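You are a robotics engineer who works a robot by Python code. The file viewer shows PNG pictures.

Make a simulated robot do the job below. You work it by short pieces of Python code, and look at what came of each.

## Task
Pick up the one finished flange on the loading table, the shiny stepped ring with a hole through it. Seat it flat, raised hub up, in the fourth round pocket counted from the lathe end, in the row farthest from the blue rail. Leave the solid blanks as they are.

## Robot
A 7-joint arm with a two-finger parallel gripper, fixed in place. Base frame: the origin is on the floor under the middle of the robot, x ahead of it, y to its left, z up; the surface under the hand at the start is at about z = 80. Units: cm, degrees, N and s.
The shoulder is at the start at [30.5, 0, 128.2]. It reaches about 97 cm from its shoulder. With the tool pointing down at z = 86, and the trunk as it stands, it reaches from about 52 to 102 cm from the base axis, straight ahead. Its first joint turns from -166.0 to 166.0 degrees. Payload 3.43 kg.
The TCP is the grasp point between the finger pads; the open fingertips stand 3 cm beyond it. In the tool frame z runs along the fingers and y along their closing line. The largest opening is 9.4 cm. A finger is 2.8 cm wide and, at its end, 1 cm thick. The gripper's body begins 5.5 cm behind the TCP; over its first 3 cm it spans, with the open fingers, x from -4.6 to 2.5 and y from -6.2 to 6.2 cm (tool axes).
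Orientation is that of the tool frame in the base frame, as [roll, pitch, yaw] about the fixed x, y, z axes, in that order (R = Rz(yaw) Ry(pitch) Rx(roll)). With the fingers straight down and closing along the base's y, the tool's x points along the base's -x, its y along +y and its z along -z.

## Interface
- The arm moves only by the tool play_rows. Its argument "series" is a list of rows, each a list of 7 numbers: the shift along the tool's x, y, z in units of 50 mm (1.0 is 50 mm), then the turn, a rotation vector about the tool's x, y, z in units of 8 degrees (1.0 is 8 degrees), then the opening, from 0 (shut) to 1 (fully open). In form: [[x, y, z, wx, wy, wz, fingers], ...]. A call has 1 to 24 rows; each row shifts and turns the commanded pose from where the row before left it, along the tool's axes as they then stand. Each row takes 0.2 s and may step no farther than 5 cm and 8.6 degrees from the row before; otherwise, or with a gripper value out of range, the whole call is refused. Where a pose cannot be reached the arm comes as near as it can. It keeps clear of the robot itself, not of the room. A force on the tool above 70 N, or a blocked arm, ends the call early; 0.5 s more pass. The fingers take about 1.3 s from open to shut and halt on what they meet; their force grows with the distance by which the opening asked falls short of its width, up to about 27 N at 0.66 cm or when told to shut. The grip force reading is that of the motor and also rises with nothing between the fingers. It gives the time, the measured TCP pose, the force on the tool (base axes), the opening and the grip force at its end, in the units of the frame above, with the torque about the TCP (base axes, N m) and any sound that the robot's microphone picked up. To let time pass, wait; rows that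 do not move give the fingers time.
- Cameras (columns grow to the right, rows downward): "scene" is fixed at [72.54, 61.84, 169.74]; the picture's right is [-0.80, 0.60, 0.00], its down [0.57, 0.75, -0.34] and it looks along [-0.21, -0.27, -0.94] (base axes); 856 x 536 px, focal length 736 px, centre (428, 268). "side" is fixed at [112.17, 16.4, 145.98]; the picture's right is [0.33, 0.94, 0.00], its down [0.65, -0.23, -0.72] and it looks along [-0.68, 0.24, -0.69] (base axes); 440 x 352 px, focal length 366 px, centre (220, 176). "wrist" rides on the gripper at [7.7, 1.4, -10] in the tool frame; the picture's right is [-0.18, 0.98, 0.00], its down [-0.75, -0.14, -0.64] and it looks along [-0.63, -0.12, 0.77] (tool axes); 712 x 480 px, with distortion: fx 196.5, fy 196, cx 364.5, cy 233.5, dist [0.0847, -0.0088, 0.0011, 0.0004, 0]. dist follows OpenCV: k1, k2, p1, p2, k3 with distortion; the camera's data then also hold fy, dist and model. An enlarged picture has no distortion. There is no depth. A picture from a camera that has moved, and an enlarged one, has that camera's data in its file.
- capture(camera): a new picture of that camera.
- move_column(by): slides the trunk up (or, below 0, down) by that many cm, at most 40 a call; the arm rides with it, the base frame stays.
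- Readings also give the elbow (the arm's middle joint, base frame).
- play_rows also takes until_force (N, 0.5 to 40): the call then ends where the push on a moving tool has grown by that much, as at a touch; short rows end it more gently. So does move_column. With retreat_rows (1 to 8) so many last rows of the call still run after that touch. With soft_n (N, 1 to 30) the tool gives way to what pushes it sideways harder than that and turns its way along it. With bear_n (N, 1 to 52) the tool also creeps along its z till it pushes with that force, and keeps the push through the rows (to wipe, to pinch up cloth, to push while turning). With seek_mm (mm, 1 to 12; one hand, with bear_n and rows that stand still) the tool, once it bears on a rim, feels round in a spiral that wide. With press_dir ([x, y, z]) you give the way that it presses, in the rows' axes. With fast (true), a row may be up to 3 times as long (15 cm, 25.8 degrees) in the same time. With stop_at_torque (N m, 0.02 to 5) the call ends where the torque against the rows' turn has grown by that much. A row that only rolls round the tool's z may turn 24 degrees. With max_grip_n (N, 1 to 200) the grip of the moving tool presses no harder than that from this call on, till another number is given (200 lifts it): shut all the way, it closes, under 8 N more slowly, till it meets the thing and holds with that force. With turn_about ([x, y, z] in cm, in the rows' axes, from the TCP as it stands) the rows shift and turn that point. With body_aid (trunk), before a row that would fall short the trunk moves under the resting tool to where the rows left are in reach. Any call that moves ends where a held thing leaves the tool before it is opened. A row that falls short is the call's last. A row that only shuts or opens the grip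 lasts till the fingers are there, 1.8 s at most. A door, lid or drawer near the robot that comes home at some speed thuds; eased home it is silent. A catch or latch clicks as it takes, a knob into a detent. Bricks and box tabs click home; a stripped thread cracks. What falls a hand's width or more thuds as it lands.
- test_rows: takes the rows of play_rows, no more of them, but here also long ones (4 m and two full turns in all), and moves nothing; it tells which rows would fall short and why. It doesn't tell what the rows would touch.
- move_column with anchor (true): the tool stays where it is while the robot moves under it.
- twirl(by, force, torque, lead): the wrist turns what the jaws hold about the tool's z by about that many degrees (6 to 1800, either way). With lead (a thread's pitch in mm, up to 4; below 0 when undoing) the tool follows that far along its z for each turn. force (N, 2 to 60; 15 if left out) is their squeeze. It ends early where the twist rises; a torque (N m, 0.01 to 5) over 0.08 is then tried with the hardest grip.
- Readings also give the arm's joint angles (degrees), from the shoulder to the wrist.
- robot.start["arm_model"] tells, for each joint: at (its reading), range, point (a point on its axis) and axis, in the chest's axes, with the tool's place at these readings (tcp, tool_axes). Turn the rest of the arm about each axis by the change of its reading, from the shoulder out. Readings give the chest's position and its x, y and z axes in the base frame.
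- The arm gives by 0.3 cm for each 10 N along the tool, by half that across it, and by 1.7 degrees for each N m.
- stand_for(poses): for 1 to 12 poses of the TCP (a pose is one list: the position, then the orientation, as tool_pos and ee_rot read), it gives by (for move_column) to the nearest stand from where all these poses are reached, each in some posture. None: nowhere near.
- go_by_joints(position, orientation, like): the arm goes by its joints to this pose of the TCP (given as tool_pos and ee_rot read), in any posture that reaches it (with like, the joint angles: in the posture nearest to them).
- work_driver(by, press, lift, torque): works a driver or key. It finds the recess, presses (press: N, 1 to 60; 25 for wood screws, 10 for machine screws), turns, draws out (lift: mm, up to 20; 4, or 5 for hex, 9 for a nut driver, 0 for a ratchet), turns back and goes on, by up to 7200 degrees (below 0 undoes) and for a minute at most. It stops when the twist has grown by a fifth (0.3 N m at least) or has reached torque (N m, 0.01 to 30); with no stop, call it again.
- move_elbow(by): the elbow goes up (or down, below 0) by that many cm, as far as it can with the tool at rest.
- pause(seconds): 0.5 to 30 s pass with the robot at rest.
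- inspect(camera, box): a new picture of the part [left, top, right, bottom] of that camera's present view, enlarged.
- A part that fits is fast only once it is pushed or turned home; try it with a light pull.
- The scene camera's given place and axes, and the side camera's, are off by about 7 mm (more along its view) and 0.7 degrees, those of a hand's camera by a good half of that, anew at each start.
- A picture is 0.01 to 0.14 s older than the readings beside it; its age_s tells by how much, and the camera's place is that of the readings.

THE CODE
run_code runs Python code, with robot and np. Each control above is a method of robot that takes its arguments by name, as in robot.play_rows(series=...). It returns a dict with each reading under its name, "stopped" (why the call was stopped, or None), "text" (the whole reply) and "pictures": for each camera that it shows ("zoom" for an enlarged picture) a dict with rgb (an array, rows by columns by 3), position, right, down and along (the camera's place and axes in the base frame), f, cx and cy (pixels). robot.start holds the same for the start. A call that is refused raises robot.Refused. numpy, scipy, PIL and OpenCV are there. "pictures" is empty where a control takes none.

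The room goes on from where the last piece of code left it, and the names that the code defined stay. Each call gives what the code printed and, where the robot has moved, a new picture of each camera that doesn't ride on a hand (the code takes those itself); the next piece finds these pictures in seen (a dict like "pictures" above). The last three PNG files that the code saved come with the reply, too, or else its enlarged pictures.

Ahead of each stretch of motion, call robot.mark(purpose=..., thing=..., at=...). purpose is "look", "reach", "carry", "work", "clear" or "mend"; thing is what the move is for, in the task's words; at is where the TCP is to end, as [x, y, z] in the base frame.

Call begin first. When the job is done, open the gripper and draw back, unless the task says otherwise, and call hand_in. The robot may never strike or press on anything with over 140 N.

Request:
begin()

```text
The code runs in /workdir/runs/start0.
t: 0.0
tool_pos: [30.38, 40.3, 106.41]
ee_rot: [-179.9, 0.0, -180.0]
contact_force: [-0.3, 0.6, -0.2]
ft_torque: [-0.01, 0.01, 0.01]
finger_gap: 9.42
gripper_force: 0.0
joint angles: [-32.1, 82.8, -87.3, 128.8, -94.0, 96.7, -19.6]
elbow: [62.37, 24.43, 123.43]
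trunk travel left (down, up): [-39.7, 9.3]
chest position: [30.68, 0.18, 128.04]
chest axes: [[1.0, 0.0, -0.0013], [0.0, 1.0, -0.001], [0.0013, 0.001, 1.0]]
at 0 s; pictures: scene, side
```

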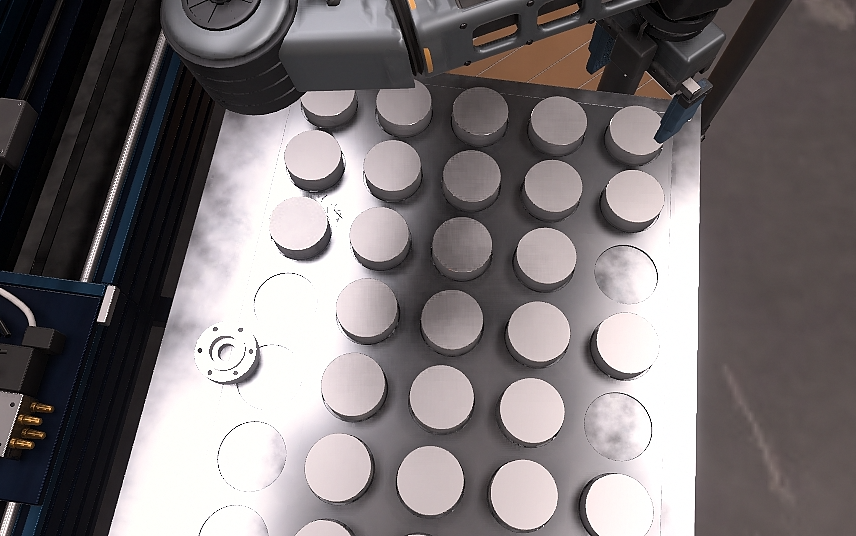

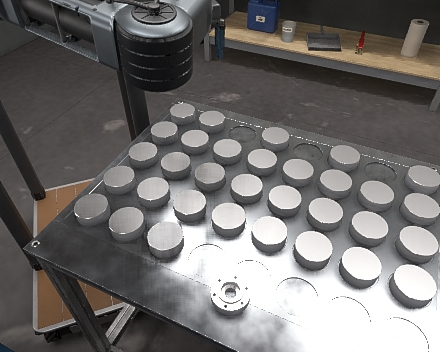

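```python
import numpy as np, cv2
from PIL import Image
print(robot.start.keys())
print(robot.start['arm_model'])
for k,v in robot.start['pictures'].items():
    print(k,{a:(b if a!='rgb' else b.shape) for a,b in v.items()})
r=robot.capture(camera='wrist')
print(r['text'])
w=r['pictures']['wrist']
print({a:(b if a!='rgb' else b.shape) for a,b in w.items()})
Image.fromarray(w['rgb']).resize((1424,960),Image.LANCZOS).save('w0.png')
S=robot.start['pictures']
Image.fromarray(S['scene']['rgb']).resize((1712,1072),Image.LANCZOS).save('s0.png')
Image.fromarray(S['side']['rgb']).resize((1320,1056),Image.LANCZOS).save('d0.png')
```

```text
dict_keys(['stopped', 'text', 't', 'tool_pos', 'ee_rot', 'contact_force', 'ft_torque', 'finger_gap', 'gripper_force', 'joint angles', 'elbow', 'trunk travel left (down, up)', 'chest position', 'chest axes', 'pictures', 'arm_model'])
{'at': [-32.07, 82.75, -87.26, 128.76, -93.97, 96.69, -19.6], 'range': [[-164.0, 164.0], [-84.0, 124.0], [-147.0, 147.0], [2.0, 147.0], [-164.0, 164.0], [-115.0, 115.0], [-172.0, 172.0]], 'point': [[-0.18, -0.14, 10.13], [-0.17, -0.13, 0.13], [9.99, 6.24, -1.38], [31.65, 24.41, -4.71], [22.22, 31.89, -3.65], [-0.51, 39.97, -0.86], [-0.5, 39.98, -7.86]], 'axis': [[0.0013, 0.001, -1.0], [0.531, -0.8474, -0.0002], [0.8407, 0.5269, -0.1245], [0.1309, 0.0254, 0.9911], [-0.936, 0.3326, 0.1151], [-0.335, -0.9422, -0.0015], [0.0018, 0.0009, -1.0]], 'slides': [False, False, False, False, False, False, False], 'tcp': [-0.48, 39.99, -21.36], 'tool_axes': [[-1.0, -0.0004, -0.0018], [-0.0004, 1.0, 0.0009], [0.0018, 0.0009, -1.0]]}
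scene {'position': array([ 72.54,  61.84, 169.74]), 'right': array([-0.7972,  0.6037,  0.    ]), 'down': array([ 0.5676,  0.7497, -0.3403]), 'along': array([-0.2054, -0.2713, -0.9403]), 'f': 736.3, 'cx': 428.0, 'cy': 268.0, 'age_s': 0.086, 'rgb': (536, 856, 3)}
wrist {'position': array([ 22.63,  41.55, 116.42]), 'right': array([ 0.1836,  0.983 , -0.0016]), 'down': array([ 0.754 , -0.1397,  0.6419]), 'along': array([ 0.6307, -0.1191, -0.7668]), 'f': 196.5, 'cx': 364.5, 'cy': 233.5, 'fy': 196.0, 'dist': array([ 0.0847, -0.0088,  0.0011,  0.0004,  0.    ]), 'model': 'radial', 'age_s': 0.051, 'rgb': (480, 712, 3)}
side {'position': array([112.17,  16.4 , 145.98]), 'right': array([0.3345, 0.9424, 0.    ]), 'down': array([ 0.6546, -0.2324, -0.7194]), 'along': array([-0.6779,  0.2406, -0.6946]), 'f': 365.6, 'cx': 220.0, 'cy': 176.0, 'age_s': 0.059, 'rgb': (352, 440, 3)}
taken
{'position': array([ 22.63,  41.55, 116.42]), 'right': array([ 0.1836,  0.983 , -0.0016]), 'down': array([ 0.754 , -0.1397,  0.6419]), 'along': array([ 0.6307, -0.1191, -0.7668]), 'f': 196.5, 'cx': 364.5, 'cy': 233.5, 'fy': 196.0, 'dist': array([ 0.0847, -0.0088,  0.0011,  0.0004,  0.    ]), 'model': 'radial', 'age_s': 0.051, 'rgb': (480, 712, 3)}
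at 0 s; pictures: w0.png, s0.png, d0.png
```

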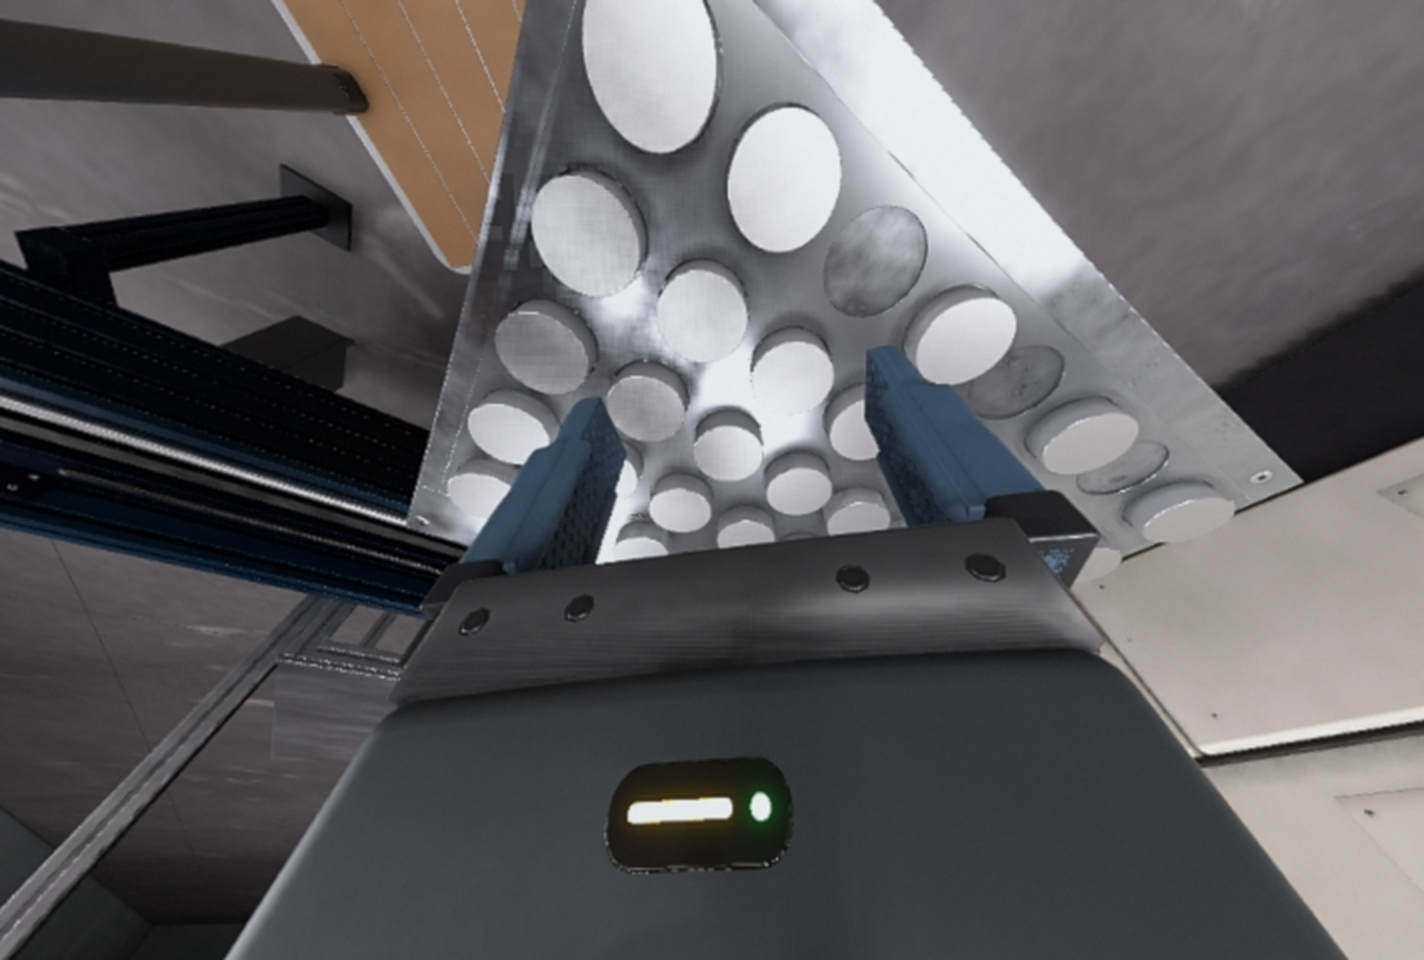

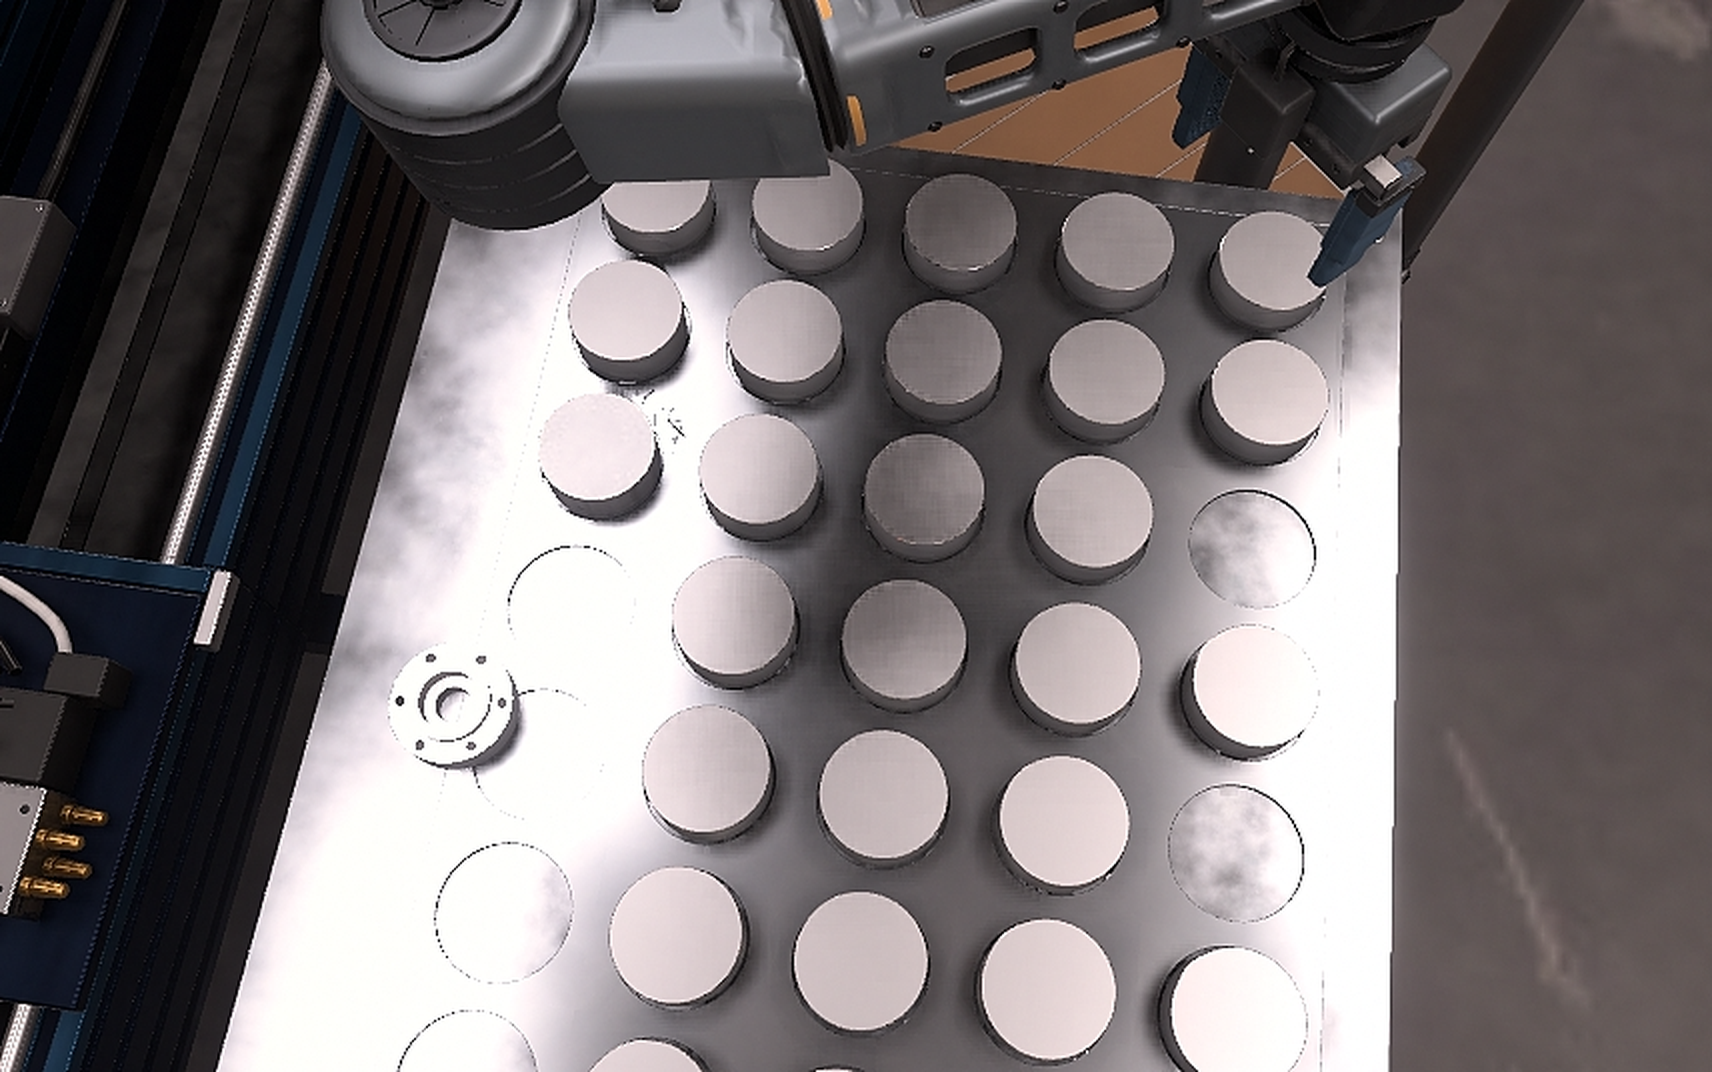

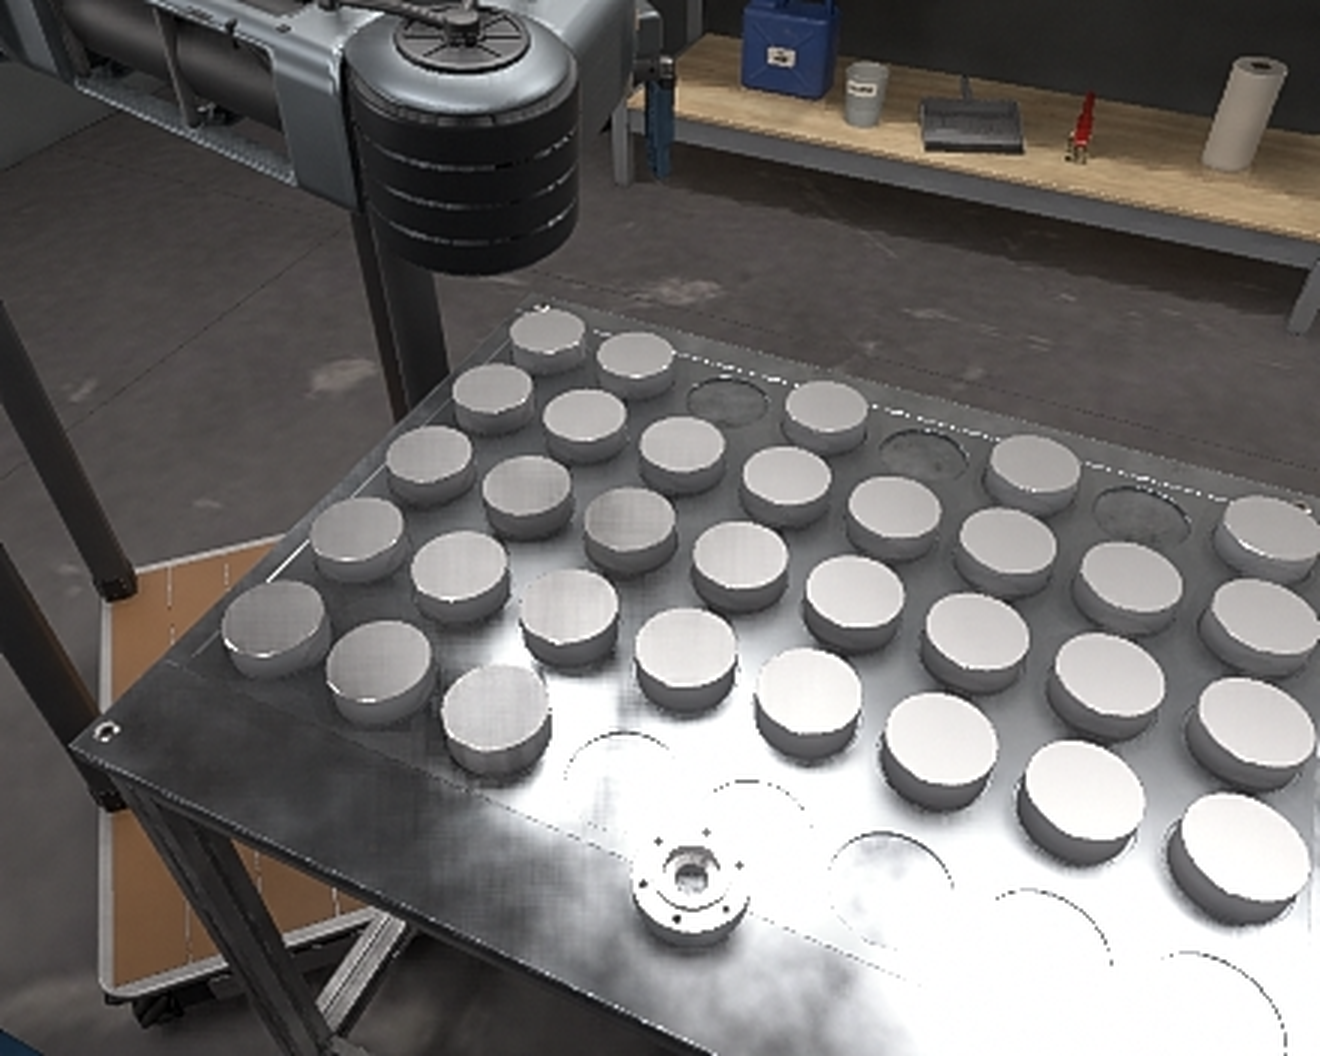

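```python
def zoom(cam,box,name=None):
    r=robot.inspect(camera=cam,box=box)
    z=r['pictures']['zoom']
    if name: Image.fromarray(z['rgb']).save(name)
    print(name,{a:(b if a!='rgb' else b.shape) for a,b in z.items()})
    return z
zf=zoom('scene',[175,305,285,400],'zf.png')
zs=zoom('side',[195,260,265,325],'zs.png')
zw=zoom('wrist',[450,100,712,400],'zw.png')
```

```text
zf.png {'position': array([ 72.54,  61.84, 169.74]), 'right': array([-0.7972,  0.6037,  0.    ]), 'down': array([ 0.5676,  0.7497, -0.3403]), 'along': array([-0.2054, -0.2713, -0.9403]), 'f': 4154.4, 'cx': 1545.1, 'cy': -208.8, 'age_s': 0.086, 'rgb': (536, 856, 3)}
zs.png {'position': array([112.17,  16.4 , 145.98]), 'right': array([0.3345, 0.9424, 0.    ]), 'down': array([ 0.6546, -0.2324, -0.7194]), 'along': array([-0.6779,  0.2406, -0.6946]), 'f': 1980.1, 'cx': 165.8, 'cy': -454.9, 'age_s': 0.059, 'rgb': (352, 440, 3)}
zw.png {'position': array([ 22.63,  41.55, 116.42]), 'right': array([ 0.1836,  0.983 , -0.0016]), 'down': array([ 0.754 , -0.1397,  0.6419]), 'along': array([ 0.6307, -0.1191, -0.7668]), 'f': 332.0, 'cx': 144.3, 'cy': 216.2, 'age_s': 0.051, 'rgb': (481, 712, 3)}
at 0 s; pictures: zf.png, zs.png, zw.png
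```

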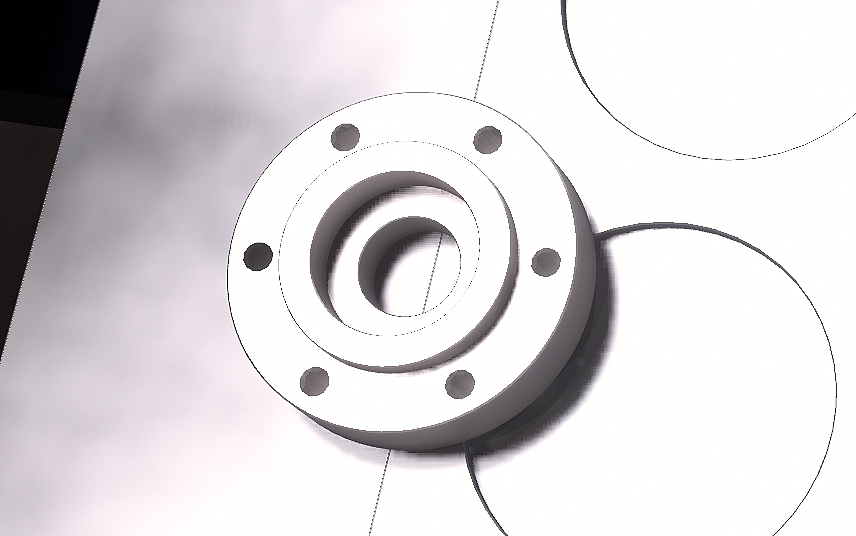

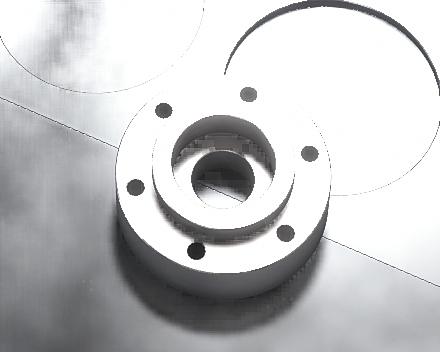

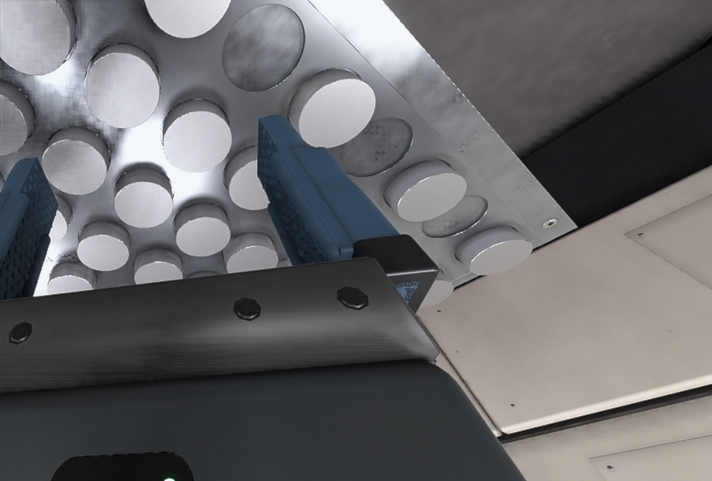

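```python
zp=zoom('scene',[560,375,690,475],'zp.png')
zp2=zoom('side',[270,120,440,215],'zp2.png')
zp3=zoom('scene',[560,20,740,170],'zp3.png')
```

```text
zp.png {'position': array([ 72.54,  61.84, 169.74]), 'right': array([-0.7972,  0.6037,  0.    ]), 'down': array([ 0.5676,  0.7497, -0.3403]), 'along': array([-0.2054, -0.2713, -0.9403]), 'f': 3946.7, 'cx': -627.9, 'cy': -573.5, 'age_s': 0.086, 'rgb': (536, 856, 3)}
zp2.png {'position': array([112.17,  16.4 , 145.98]), 'right': array([0.3345, 0.9424, 0.    ]), 'down': array([ 0.6546, -0.2324, -0.7194]), 'along': array([-0.6779,  0.2406, -0.6946]), 'f': 946.4, 'cx': -129.4, 'cy': 198.0, 'age_s': 0.059, 'rgb': (352, 440, 3)}
zp3.png {'position': array([ 72.54,  61.84, 169.74]), 'right': array([-0.7972,  0.6037,  0.    ]), 'down': array([ 0.5676,  0.7497, -0.3403]), 'along': array([-0.2054, -0.2713, -0.9403]), 'f': 2631.1, 'cx': -365.3, 'cy': 886.2, 'age_s': 0.086, 'rgb': (536, 856, 3)}
at 0 s; pictures: zp.png, zp2.png, zp3.png
```

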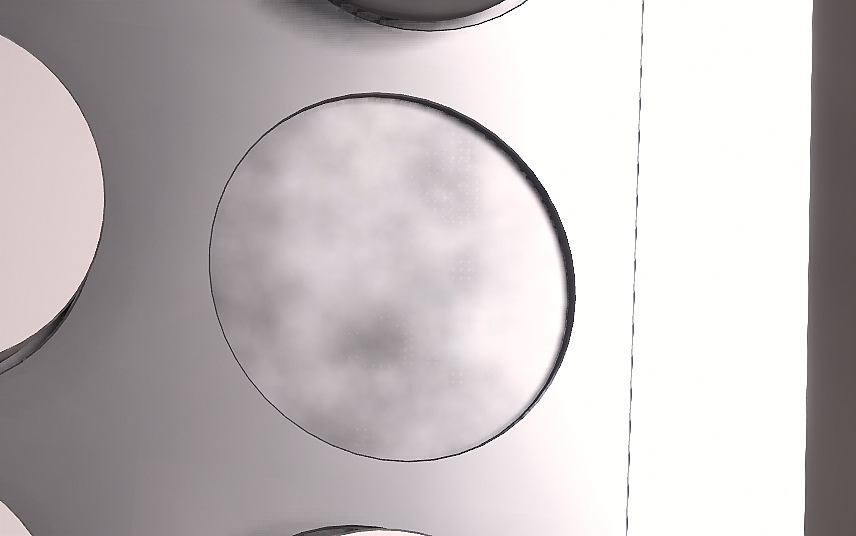

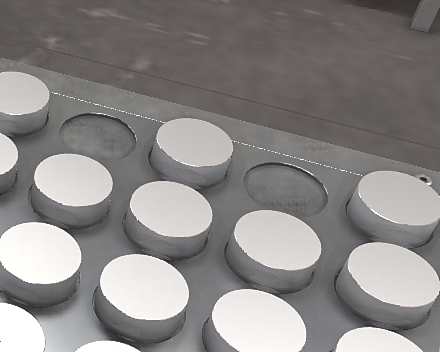

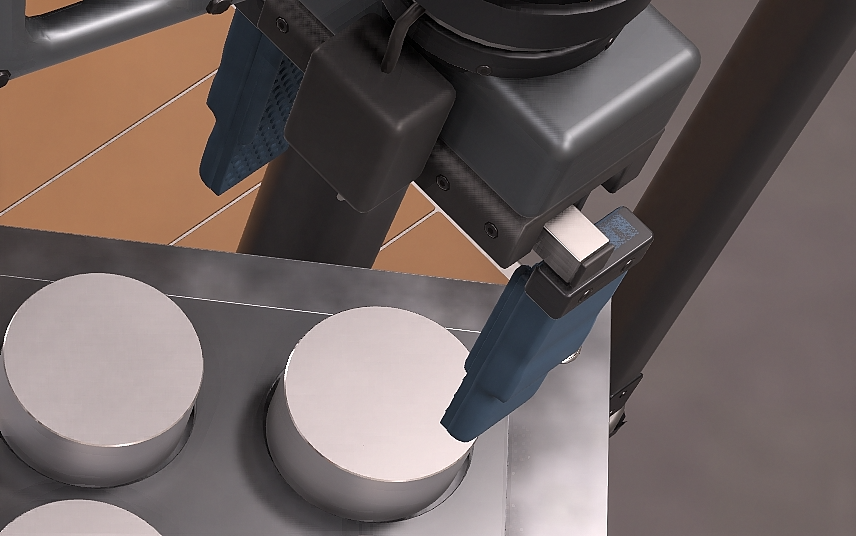

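```python
def ray(p,u,v):
    if 'dist' in p and p.get('dist') is not None:
        K=np.array([[p['f'],0,p['cx']],[0,p.get('fy',p['f']),p['cy']],[0,0,1.]])
        xy=cv2.undistortPointsIter(np.array([[[u,v]]],float),K,np.array(p['dist']),None,None,(3,100,1e-9))[0,0]
    else:
        xy=[(u-p['cx'])/p['f'],(v-p['cy'])/p['f']]
    d=p['right']*xy[0]+p['down']*xy[1]+p['along']
    return d/np.linalg.norm(d)
def onz(p,u,v,z):
    d=ray(p,u,v); t=(z-p['position'][2])/d[2]
    return p['position']+t*d
def proj(p,X):
    X=np.atleast_2d(X)-p['position']
    x=X@p['right']/(X@p['along']); y=X@p['down']/(X@p['along'])
    if p.get('dist') is not None:
        k1,k2,p1,p2,k3=p['dist']; r2=x*x+y*y; g=1+k1*r2+k2*r2**2+k3*r2**3
        x,y=x*g+2*p1*x*y+p2*(r2+2*x*x), y*g+p1*(r2+2*y*y)+2*p2*x*y
    return np.c_[p['cx']+p['f']*x,p['cy']+p.get('fy',p['f'])*y]
def tri(obs):
    A=np.zeros((3,3));b=np.zeros(3)
    for p,u,v in obs:
        d=ray(p,u,v);M=np.eye(3)-np.outer(d,d);A+=M;b+=M@p['position']
    X=np.linalg.solve(A,b)
    e=[np.linalg.norm(np.cross(X-p['position'],ray(p,u,v))) for p,u,v in obs]
    return X,e
hf=[(345,137),(487,139),(545.5,262),(459.5,384),(314.5,381),(258,256.5)]
hs=[(135,187),(163.5,110),(248.5,94),(309.5,153.5),(285.5,233),(196,251)]
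for a,b in zip(hf,hs):
    print(tri([(zf,*a),(zs,*b)]))
print(tri([(zp,392,277),(zp2,98,136)]))
print(tri([(S['scene'],626,274),(S['side'],243,134)]))
print(onz(w,875/2,260/2,80), onz(w,1015/2,382/2,80))
```

```text
(array([79.19753208, 26.86058824, 81.1576583 ]), [np.float64(0.09221570492345264), np.float64(0.09221570492343358)])
(array([76.72477848, 28.80679225, 81.22131675]), [np.float64(0.0883887400799182), np.float64(0.0883887400799063)])
(array([77.1845665 , 31.94105204, 81.28049252]), [np.float64(0.08772451364237999), np.float64(0.08772451364236529)])
(array([80.11932053, 33.11372175, 81.29536227]), [np.float64(0.10807033972921637), np.float64(0.10807033972920843)])
(array([82.58992956, 31.1747183 , 81.26085877]), [np.float64(0.12621576185570696), np.float64(0.12621576185571914)])
(array([82.13782456, 28.04779424, 81.18314555]), [np.float64(0.11941379377518879), np.float64(0.11941379377520639)])
(array([46.75226858, 65.84577713, 79.71123247]), [np.float64(0.149385352766268), np.float64(0.1493853527662699)])
(array([32.7444327 , 51.92732541, 79.50357641]), [np.float64(0.09536544542968779), np.float64(0.09536544542968589)])
[32.93883762 51.73281761 80.        ] [46.92573088 65.62044163 80.        ]
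at 0 s; pictures: none, as the robot has not moved
```

```python
from scipy.optimize import least_squares
from scipy.ndimage import map_coordinates, gaussian_filter
def circ(c,r,z,n=120,a0=0,a1=360):
    a=np.radians(np.linspace(a0,a1,n,endpoint=False))
    return np.c_[c[0]+r*np.cos(a),c[1]+r*np.sin(a),np.full(n,z)]
def fitcirc(P):
    P=np.array(P)[:,:2]
    A=np.c_[2*P,np.ones(len(P))];s=np.linalg.lstsq(A,(P**2).sum(1),rcond=None)[0]
    r=np.sqrt(s[2]+s[0]**2+s[1]**2)
    return s[:2],r,np.abs(np.linalg.norm(P-s[:2],axis=1)-r).max()
H=np.array([onz(zf,*a,81.25) for a in hf]);print('holes',fitcirc(H))
disc=[(228,285),(420,92),(575,240),(385,432),(290,402),(300,135),(540,141),(520,378)]
print('disc top',fitcirc([onz(zf,*a,81.25) for a in disc]))
hub=[(279,262),(405,141),(511,240),(385,366),(315,176),(480,325)]
for z in (82,82.2,82.4): print('hub',z,fitcirc([onz(zf,*a,z) for a in hub]))
bot=[(596,255),(410,451),(530,397),(578,335),(340,438)]
for z in (79.2,79.5,79.8): print('disc bot',z,fitcirc([onz(zf,*a,z) for a in bot]))
pk=[(209,262),(375,93),(576,295),(408,461),(275,124),(515,150),(520,423),(270,403)]
print('pocket',fitcirc([onz(zp,*a,79.6) for a in pk]))
Image.fromarray(zs['rgb']).resize((1320,1056),Image.LANCZOS).save('zs.png')
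Image.fromarray(zf['rgb']).resize((1712,1072),Image.LANCZOS).save('zf.png')
```

```text
holes (array([79.58405314, 29.9197172 ]), np.float64(3.1364984672954925), np.float64(0.009058764942966313))
disc top (array([79.56941195, 29.94469403]), np.float64(3.785669827049069), np.float64(0.05182180530785585))
hub 82 (array([79.56338225, 29.97446644]), np.float64(2.5066684287887977), np.float64(0.0387124876977607))
hub 82.2 (array([79.54737272, 30.04710272]), np.float64(2.500954573240766), np.float64(0.03862424405132936))
hub 82.4 (array([79.53136318, 30.11973899]), np.float64(2.4952407176948808), np.float64(0.03853600040297156))
disc bot 79.2 (array([79.64362586, 29.61345441]), np.float64(3.9815342725951663), np.float64(0.042171426078933205))
disc bot 79.5 (array([79.62008833, 29.72023554]), np.float64(3.968341647436498), np.float64(0.04203169305821941))
disc bot 79.8 (array([79.59655081, 29.82701667]), np.float64(3.955149022279967), np.float64(0.041891960035764786))
pocket (array([46.77862582, 65.91340094]), np.float64(4.117823049181676), np.float64(0.028758384510245705))
at 0 s; pictures: zs.png, zf.png
```

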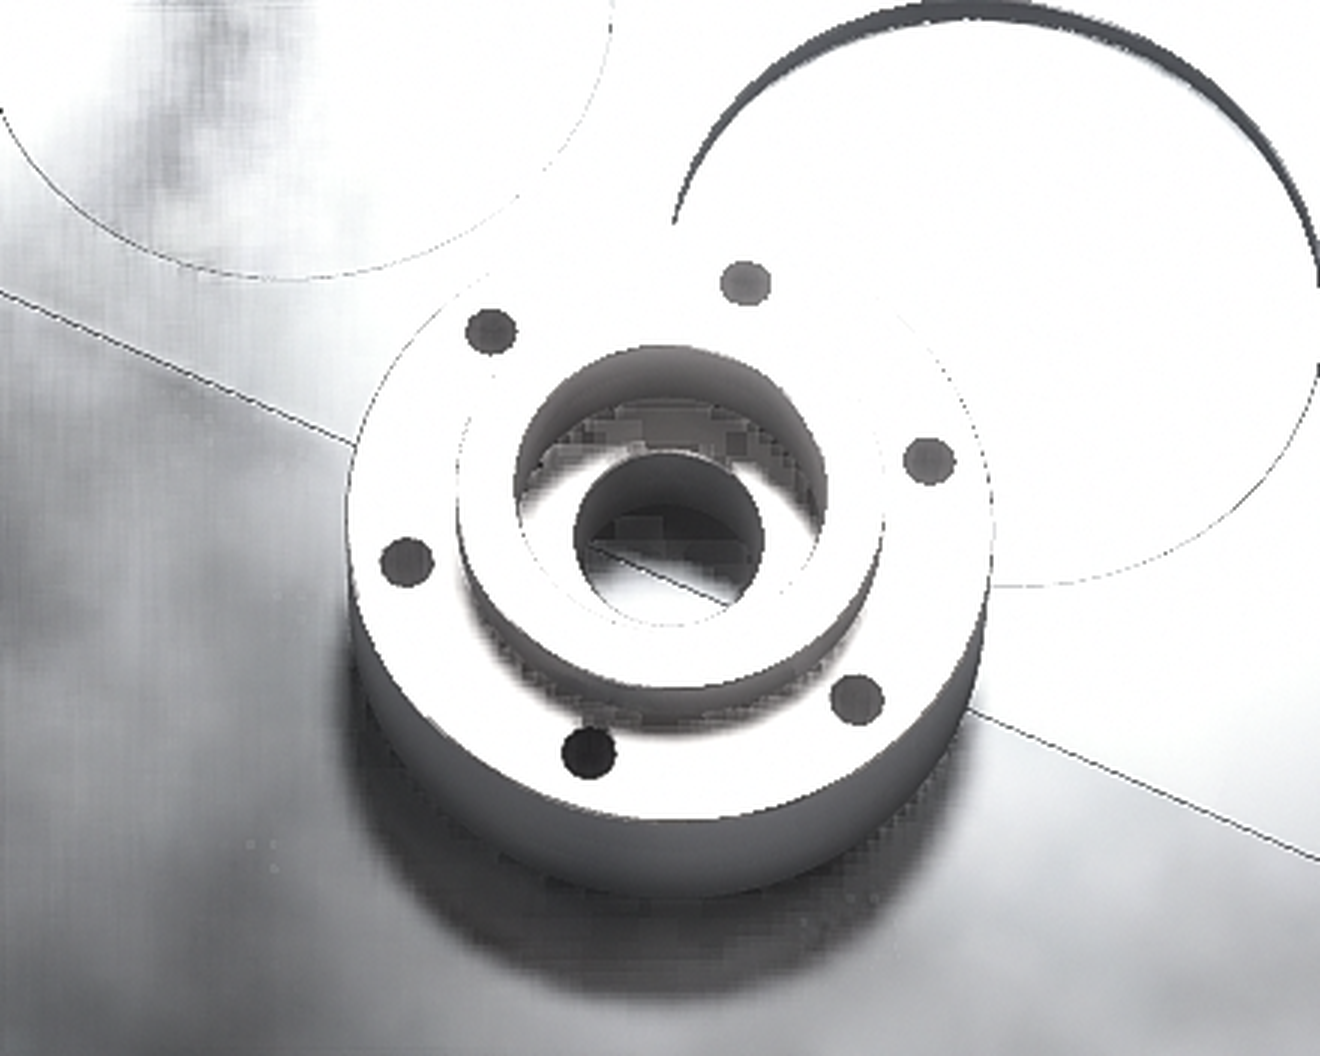

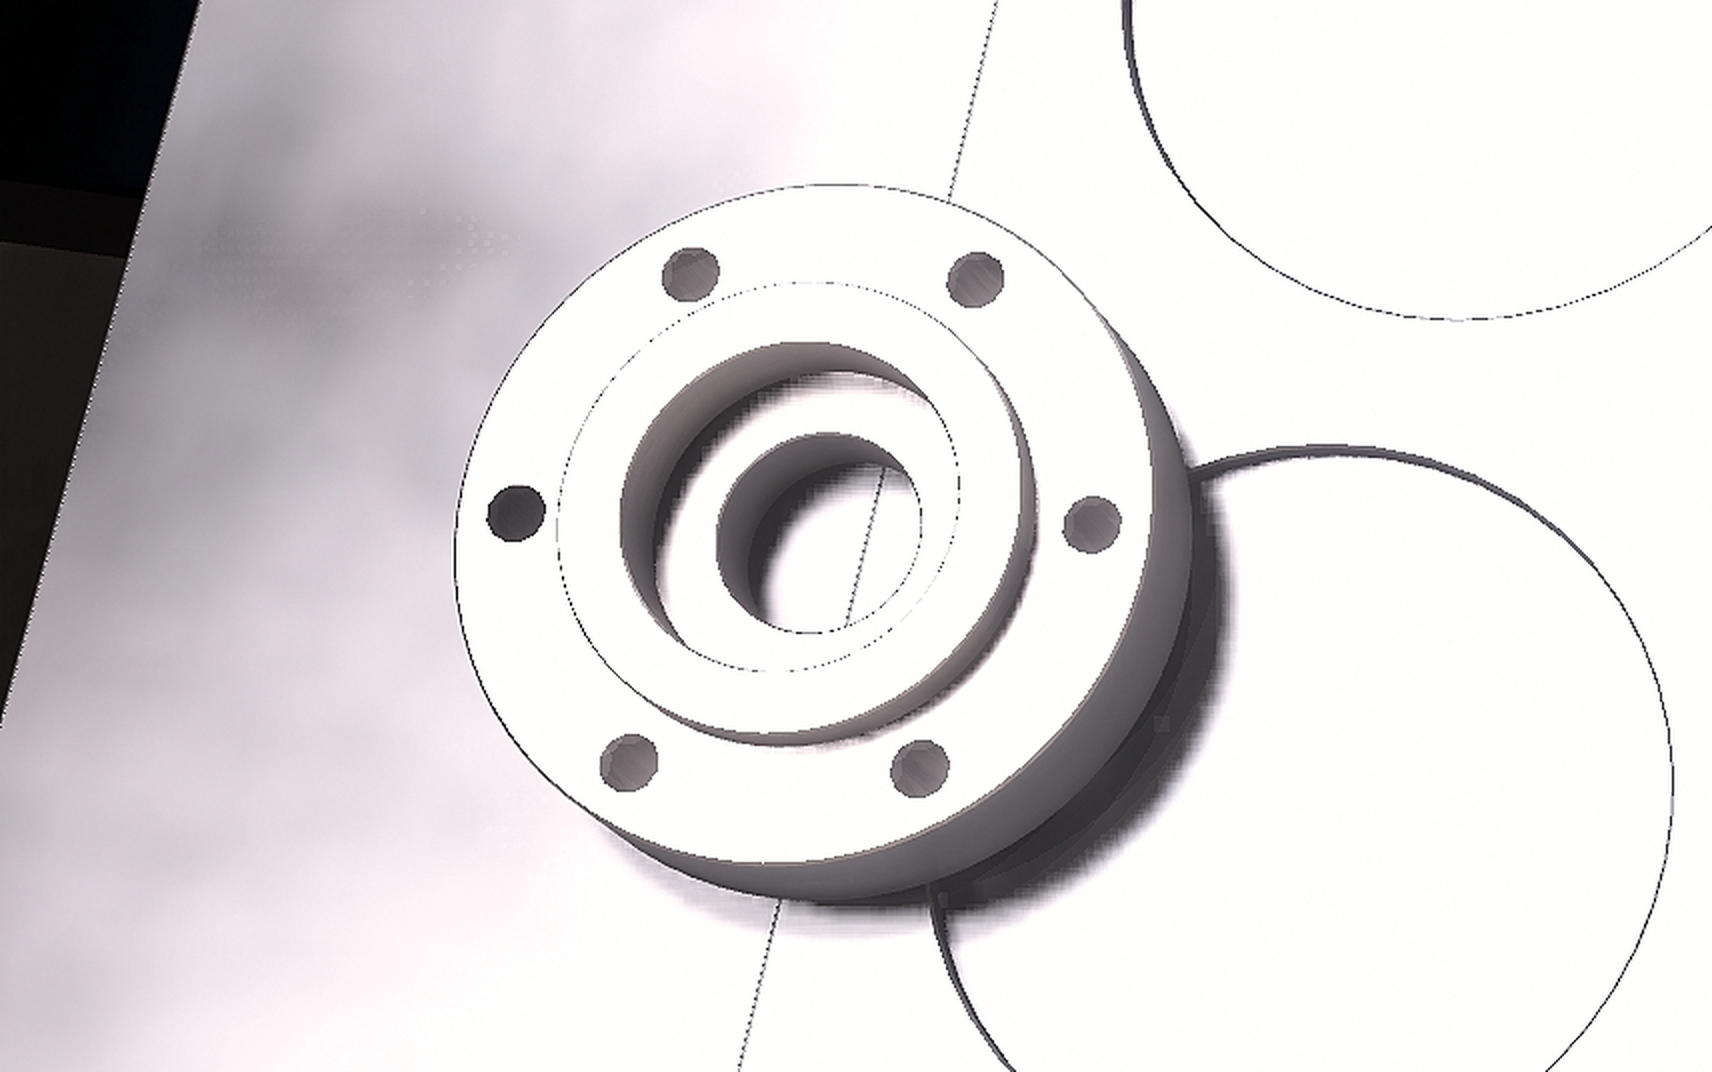

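```python
from scipy.spatial.transform import Rotation as Rot, Slerp
def Rof(rpy): return Rot.from_euler('xyz',rpy,degrees=True)
def Rdown(yaw): return Rot.from_euler('z',yaw,degrees=True)*Rof([180,0,180])
def rows_from(p0,R0,poses):
    rows=[];p=np.array(p0,float);R=R0
    for q,Q,g in poses:
        d=R.inv().apply(np.array(q)-p)/5
        wv=(R.inv()*Q).as_rotvec(degrees=True)/8
        rows.append([*map(float,d),*map(float,wv),float(g)])
        p=np.array(q,float);R=Q
    return rows
st=robot.start
p0=np.array(st['tool_pos']);R0=Rof(st['ee_rot'])
for y1,y2 in [(0,0),(-45,0),(-90,0),(-90,-90),(-45,-45),(45,0)]:
    poses=[([79.6,29.9,93],Rdown(y1),1),([79.6,29.9,83.2],Rdown(y1),1),([79.6,29.9,92],Rdown(y1),1),([46.8,65.9,92],Rdown(y2),1),([46.8,65.9,83],Rdown(y2),1),([46.8,65.9,100],Rdown(y2),1)]
    r=robot.test_rows(series=rows_from(p0,R0,poses))
    print(y1,y2,r['text'],{k:v for k,v in r.items() if k not in('text','pictures')})
for z in (70,80,90): print(onz(S['scene'],110,305,z),onz(S['scene'],50,408,z),onz(S['scene'],30,110,z))
```

```text
0 0 would fall short: row 4, 5, 6 (row 4: the arm would meet the robot's body; short by 6.7 cm and 0.0 degrees; another posture of the arm reaches the last pose; with body_aid the robot looks for a place from which the rows are in reach) {'stopped': None, 'would fall short': "row 4, 5, 6 (row 4: the arm would meet the robot's body; short by 6.7 cm and 0.0 degrees; another posture of the arm reaches the last pose; with body_aid the robot looks for a place from which the rows are in reach)"}
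-45 0 would fall short: row 4, 5, 6 (row 4: the arm would meet the robot's body; short by 6.7 cm and 6.0 degrees; another posture of the arm reaches the last pose; with body_aid the robot looks for a place from which the rows are in reach) {'stopped': None, 'would fall short': "row 4, 5, 6 (row 4: the arm would meet the robot's body; short by 6.7 cm and 6.0 degrees; another posture of the arm reaches the last pose; with body_aid the robot looks for a place from which the rows are in reach)"}
-90 0 would fall short: row 4, 5, 6 (row 4: the arm would meet the robot's body; short by 6.3 cm and 12.0 degrees; another posture of the arm reaches the last pose; with body_aid the robot looks for a place from which the rows are in reach) {'stopped': None, 'would fall short': "row 4, 5, 6 (row 4: the arm would meet the robot's body; short by 6.3 cm and 12.0 degrees; another posture of the arm reaches the last pose; with body_aid the robot looks for a place from which the rows are in reach)"}
-90 -90 would fall short: row 4, 5, 6 (row 4: the arm would meet the robot's body; short by 6.8 cm and 0.0 degrees; another posture of the arm reaches the last pose; with body_aid the robot looks for a place from which the rows are in reach) {'stopped': None, 'would fall short': "row 4, 5, 6 (row 4: the arm would meet the robot's body; short by 6.8 cm and 0.0 degrees; another posture of the arm reaches the last pose; with body_aid the robot looks for a place from which the rows are in reach)"}
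-45 -45 would fall short: row 4, 5, 6 (row 4: the arm would meet the robot's body; short by 6.8 cm and 0.0 degrees; another posture of the arm reaches the last pose; with body_aid the robot looks for a place from which the rows are in reach) {'stopped': None, 'would fall short': "row 4, 5, 6 (row 4: the arm would meet the robot's body; short by 6.8 cm and 0.0 degrees; another posture of the arm reaches the last pose; with body_aid the robot looks for a place from which the rows are in reach)"}
45 0 would fall short: row 4, 5, 6 (row 4: the arm would meet the robot's body; short by 6.7 cm and 6.0 degrees; another posture of the arm reaches the last pose; with body_aid the robot looks for a place from which the rows are in reach) {'stopped': None, 'would fall short': "row 4, 5, 6 (row 4: the arm would meet the robot's body; short by 6.7 cm and 6.0 degrees; another posture of the arm reaches the last pose; with body_aid the robot looks for a place from which the rows are in reach)"}
[89.98195447 10.3387948  70.        ] [103.48288845  18.30411197  70.        ] [ 84.46814669 -25.39030275  70.        ]
[88.23321229 15.50234054 80.        ] [100.38053349  22.66904961  80.        ] [ 83.27222262 -16.64453347  80.        ]
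[86.48447012 20.66588628 90.        ] [97.27817852 27.03398725 90.        ] [82.07629855 -7.8987642  90.        ]
at 0 s; pictures: scene, side
```

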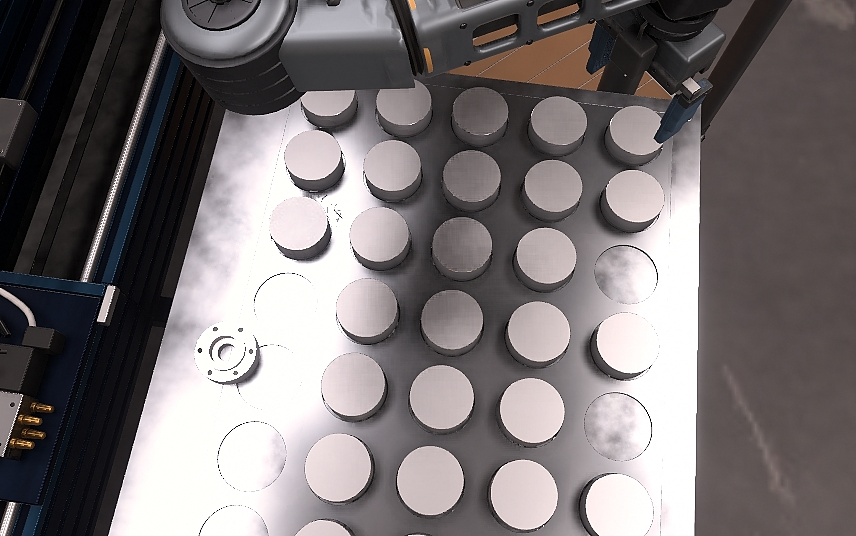

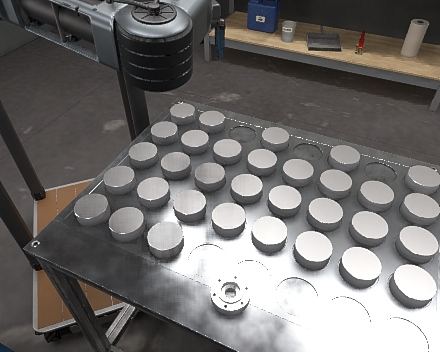

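```python
def T(poses,label=''):
    r=robot.test_rows(series=rows_from(p0,R0,poses)); print(label,'|',r['text']); return r
F=np.array([79.6,29.9]);P=np.array([46.8,65.9])
print(robot.stand_for(poses=[[*F,83.2,180,0,180],[*F,92,180,0,180],[*P,92,180,0,180],[*P,83,180,0,180],[*P,98,180,0,180]])['text'])
for z in (106,100,95,90,86,83):
    T([([*P,z],Rdown(0),1)],f'direct {z}')
for z in (100,92,88):
    poses=[([*F,93],Rdown(0),1),([*F,83.2],Rdown(0),1),([*F,z],Rdown(0),1)]+[([*(F+(P-F)*s),z],Rdown(0),1) for s in np.linspace(.1,1,10)]+[([*P,83],Rdown(0),1)]
    T(poses,f'carry {z}')
```

```text
by: -10.0
direct 106 | would fall short: row 1 (row 1: the arm would meet the robot's body; short by 5.8 cm and 0.0 degrees; another posture of the arm reaches the last pose; with body_aid the robot looks for a place from which the rows are in reach)
direct 100 | would fall short: row 1 (row 1: the arm would meet the robot's body; short by 6.1 cm and 0.0 degrees; another posture of the arm reaches the last pose; with body_aid the robot looks for a place from which the rows are in reach)
direct 95 | would fall short: row 1 (row 1: the arm would meet the robot's body; short by 6.9 cm and 0.0 degrees; another posture of the arm reaches the last pose; with body_aid the robot looks for a place from which the rows are in reach)
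direct 90 | would fall short: row 1 (row 1: the arm would meet the robot's body; short by 8.6 cm and 0.0 degrees; another posture of the arm reaches the last pose; with body_aid the robot looks for a place from which the rows are in reach)
direct 86 | would fall short: row 1 (row 1: the arm would meet the robot's body; short by 11.4 cm and 0.0 degrees; another posture of the arm reaches the last pose; with body_aid the robot looks for a place from which the rows are in reach)
direct 83 | would fall short: row 1 (row 1: the arm would meet the robot's body; short by 14.3 cm and 0.0 degrees; another posture of the arm reaches the last pose; with body_aid the robot looks for a place from which the rows are in reach)
carry 100 | would fall short: row 13, 14 (row 13: the arm would meet the robot's body; short by 3.8 cm and 0.0 degrees; another posture of the arm reaches the last pose; with body_aid the robot looks for a place from which the rows are in reach)
carry 92 | would fall short: row 12, 13, 14 (row 12: the arm would meet the robot's body; short by 1.8 cm and 0.0 degrees; another posture of the arm reaches the last pose; with body_aid the robot looks for a place from which the rows are in reach)
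carry 88 | would fall short: row 12, 13, 14 (row 12: the arm would meet the robot's body; short by 2.3 cm and 0.0 degrees; another posture of the arm reaches the last pose; with body_aid the robot looks for a place from which the rows are in reach)
at 0 s; pictures: scene, side
```

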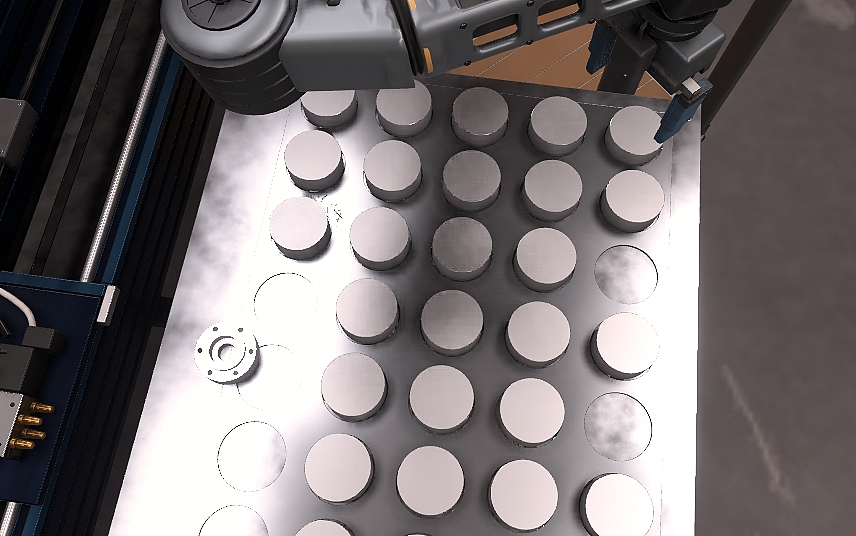

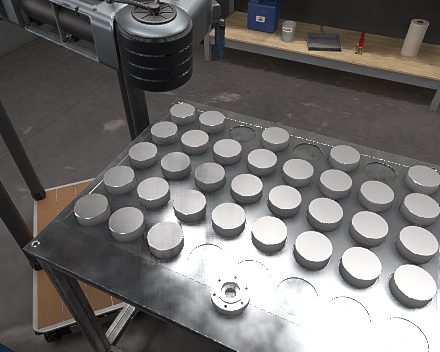

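```python
import re
def short(poses):
    r=robot.test_rows(series=rows_from(p0,R0,poses)); t=r['text']
    m=re.search(r'row \d+: ([^;]*); short by ([\d.]+) cm',t)
    return (m.group(1)[:34],float(m.group(2))) if m else t[:20]
for z in (106,92):
  for rad in (45,55,62,68):
    out=[]
    for az in (50,60,70,76,85,95,110):
        q=[30.5+rad*np.cos(np.radians(az)),rad*np.sin(np.radians(az)),z]
        s=short([(q,Rdown(0),1)])
        out.append((az,s))
    print(z,rad,out)
for z in (83,86,92,98):
    print(z,robot.stand_for(poses=[[*P,z,180,0,180]])['text'],robot.stand_for(poses=[[*F,z,180,0,180]])['text'])
```

```text
106 45 [(50, 'every row is in reac'), (60, 'every row is in reac'), (70, 'every row is in reac'), (76, 'every row is in reac'), (85, 'every row is in reac'), (95, 'every row is in reac'), (110, ("the arm would meet the robot's bod", 5.3))]
106 55 [(50, 'every row is in reac'), (60, 'every row is in reac'), (70, 'every row is in reac'), (76, 'every row is in reac'), (85, 'every row is in reac'), (95, ("the arm would meet the robot's bod", 4.8)), (110, ("the arm would meet the robot's bod", 11.8))]
106 62 [(50, 'every row is in reac'), (60, 'every row is in reac'), (70, 'every row is in reac'), (76, 'every row is in reac'), (85, ("the arm would meet the robot's bod", 7.4)), (95, ("the arm would meet the robot's bod", 12.1)), (110, ("the arm would meet the robot's bod", 17.0))]
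106 68 [(50, 'every row is in reac'), (60, 'every row is in reac'), (70, 'every row is in reac'), (76, ("the arm would meet the robot's bod", 5.9)), (85, ("the arm would meet the robot's bod", 13.9)), (95, ("the arm would meet the robot's bod", 16.4)), (110, ("the arm would meet the robot's bod", 22.0))]
92 45 [(50, 'every row is in reac'), (60, 'every row is in reac'), (70, 'every row is in reac'), (76, 'every row is in reac'), (85, 'every row is in reac'), (95, 'every row is in reac'), (110, ("the arm would meet the robot's bod", 14.2))]
92 55 [(50, 'every row is in reac'), (60, 'every row is in reac'), (70, 'every row is in reac'), (76, 'every row is in reac'), (85, ("the arm would meet the robot's bod", 2.1)), (95, ("the arm would meet the robot's bod", 10.9)), (110, ("the arm would meet the robot's bod", 20.5))]
92 62 [(50, 'every row is in reac'), (60, 'every row is in reac'), (70, 'every row is in reac'), (76, 'every row is in reac'), (85, ("the arm would meet the robot's bod", 10.9)), (95, ("the arm would meet the robot's bod", 17.1)), (110, ("the arm would meet the robot's bod", 25.4))]
92 68 [(50, 'every row is in reac'), (60, 'every row is in reac'), (70, ("the arm would meet the robot's bod", 3.2)), (76, ("the arm would meet the robot's bod", 9.6)), (85, ("the arm would meet the robot's bod", 16.5)), (95, ("the arm would meet the robot's bod", 22.5)), (110, ("the arm would meet the robot's bod", 30.1))]
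83 by: -20.0 by: -10.0
86 by: -20.0 by: 0.0
92 by: -10.0 by: 0.0
98 by: -10.0 by: 0.0
at 0 s; pictures: scene, side
```

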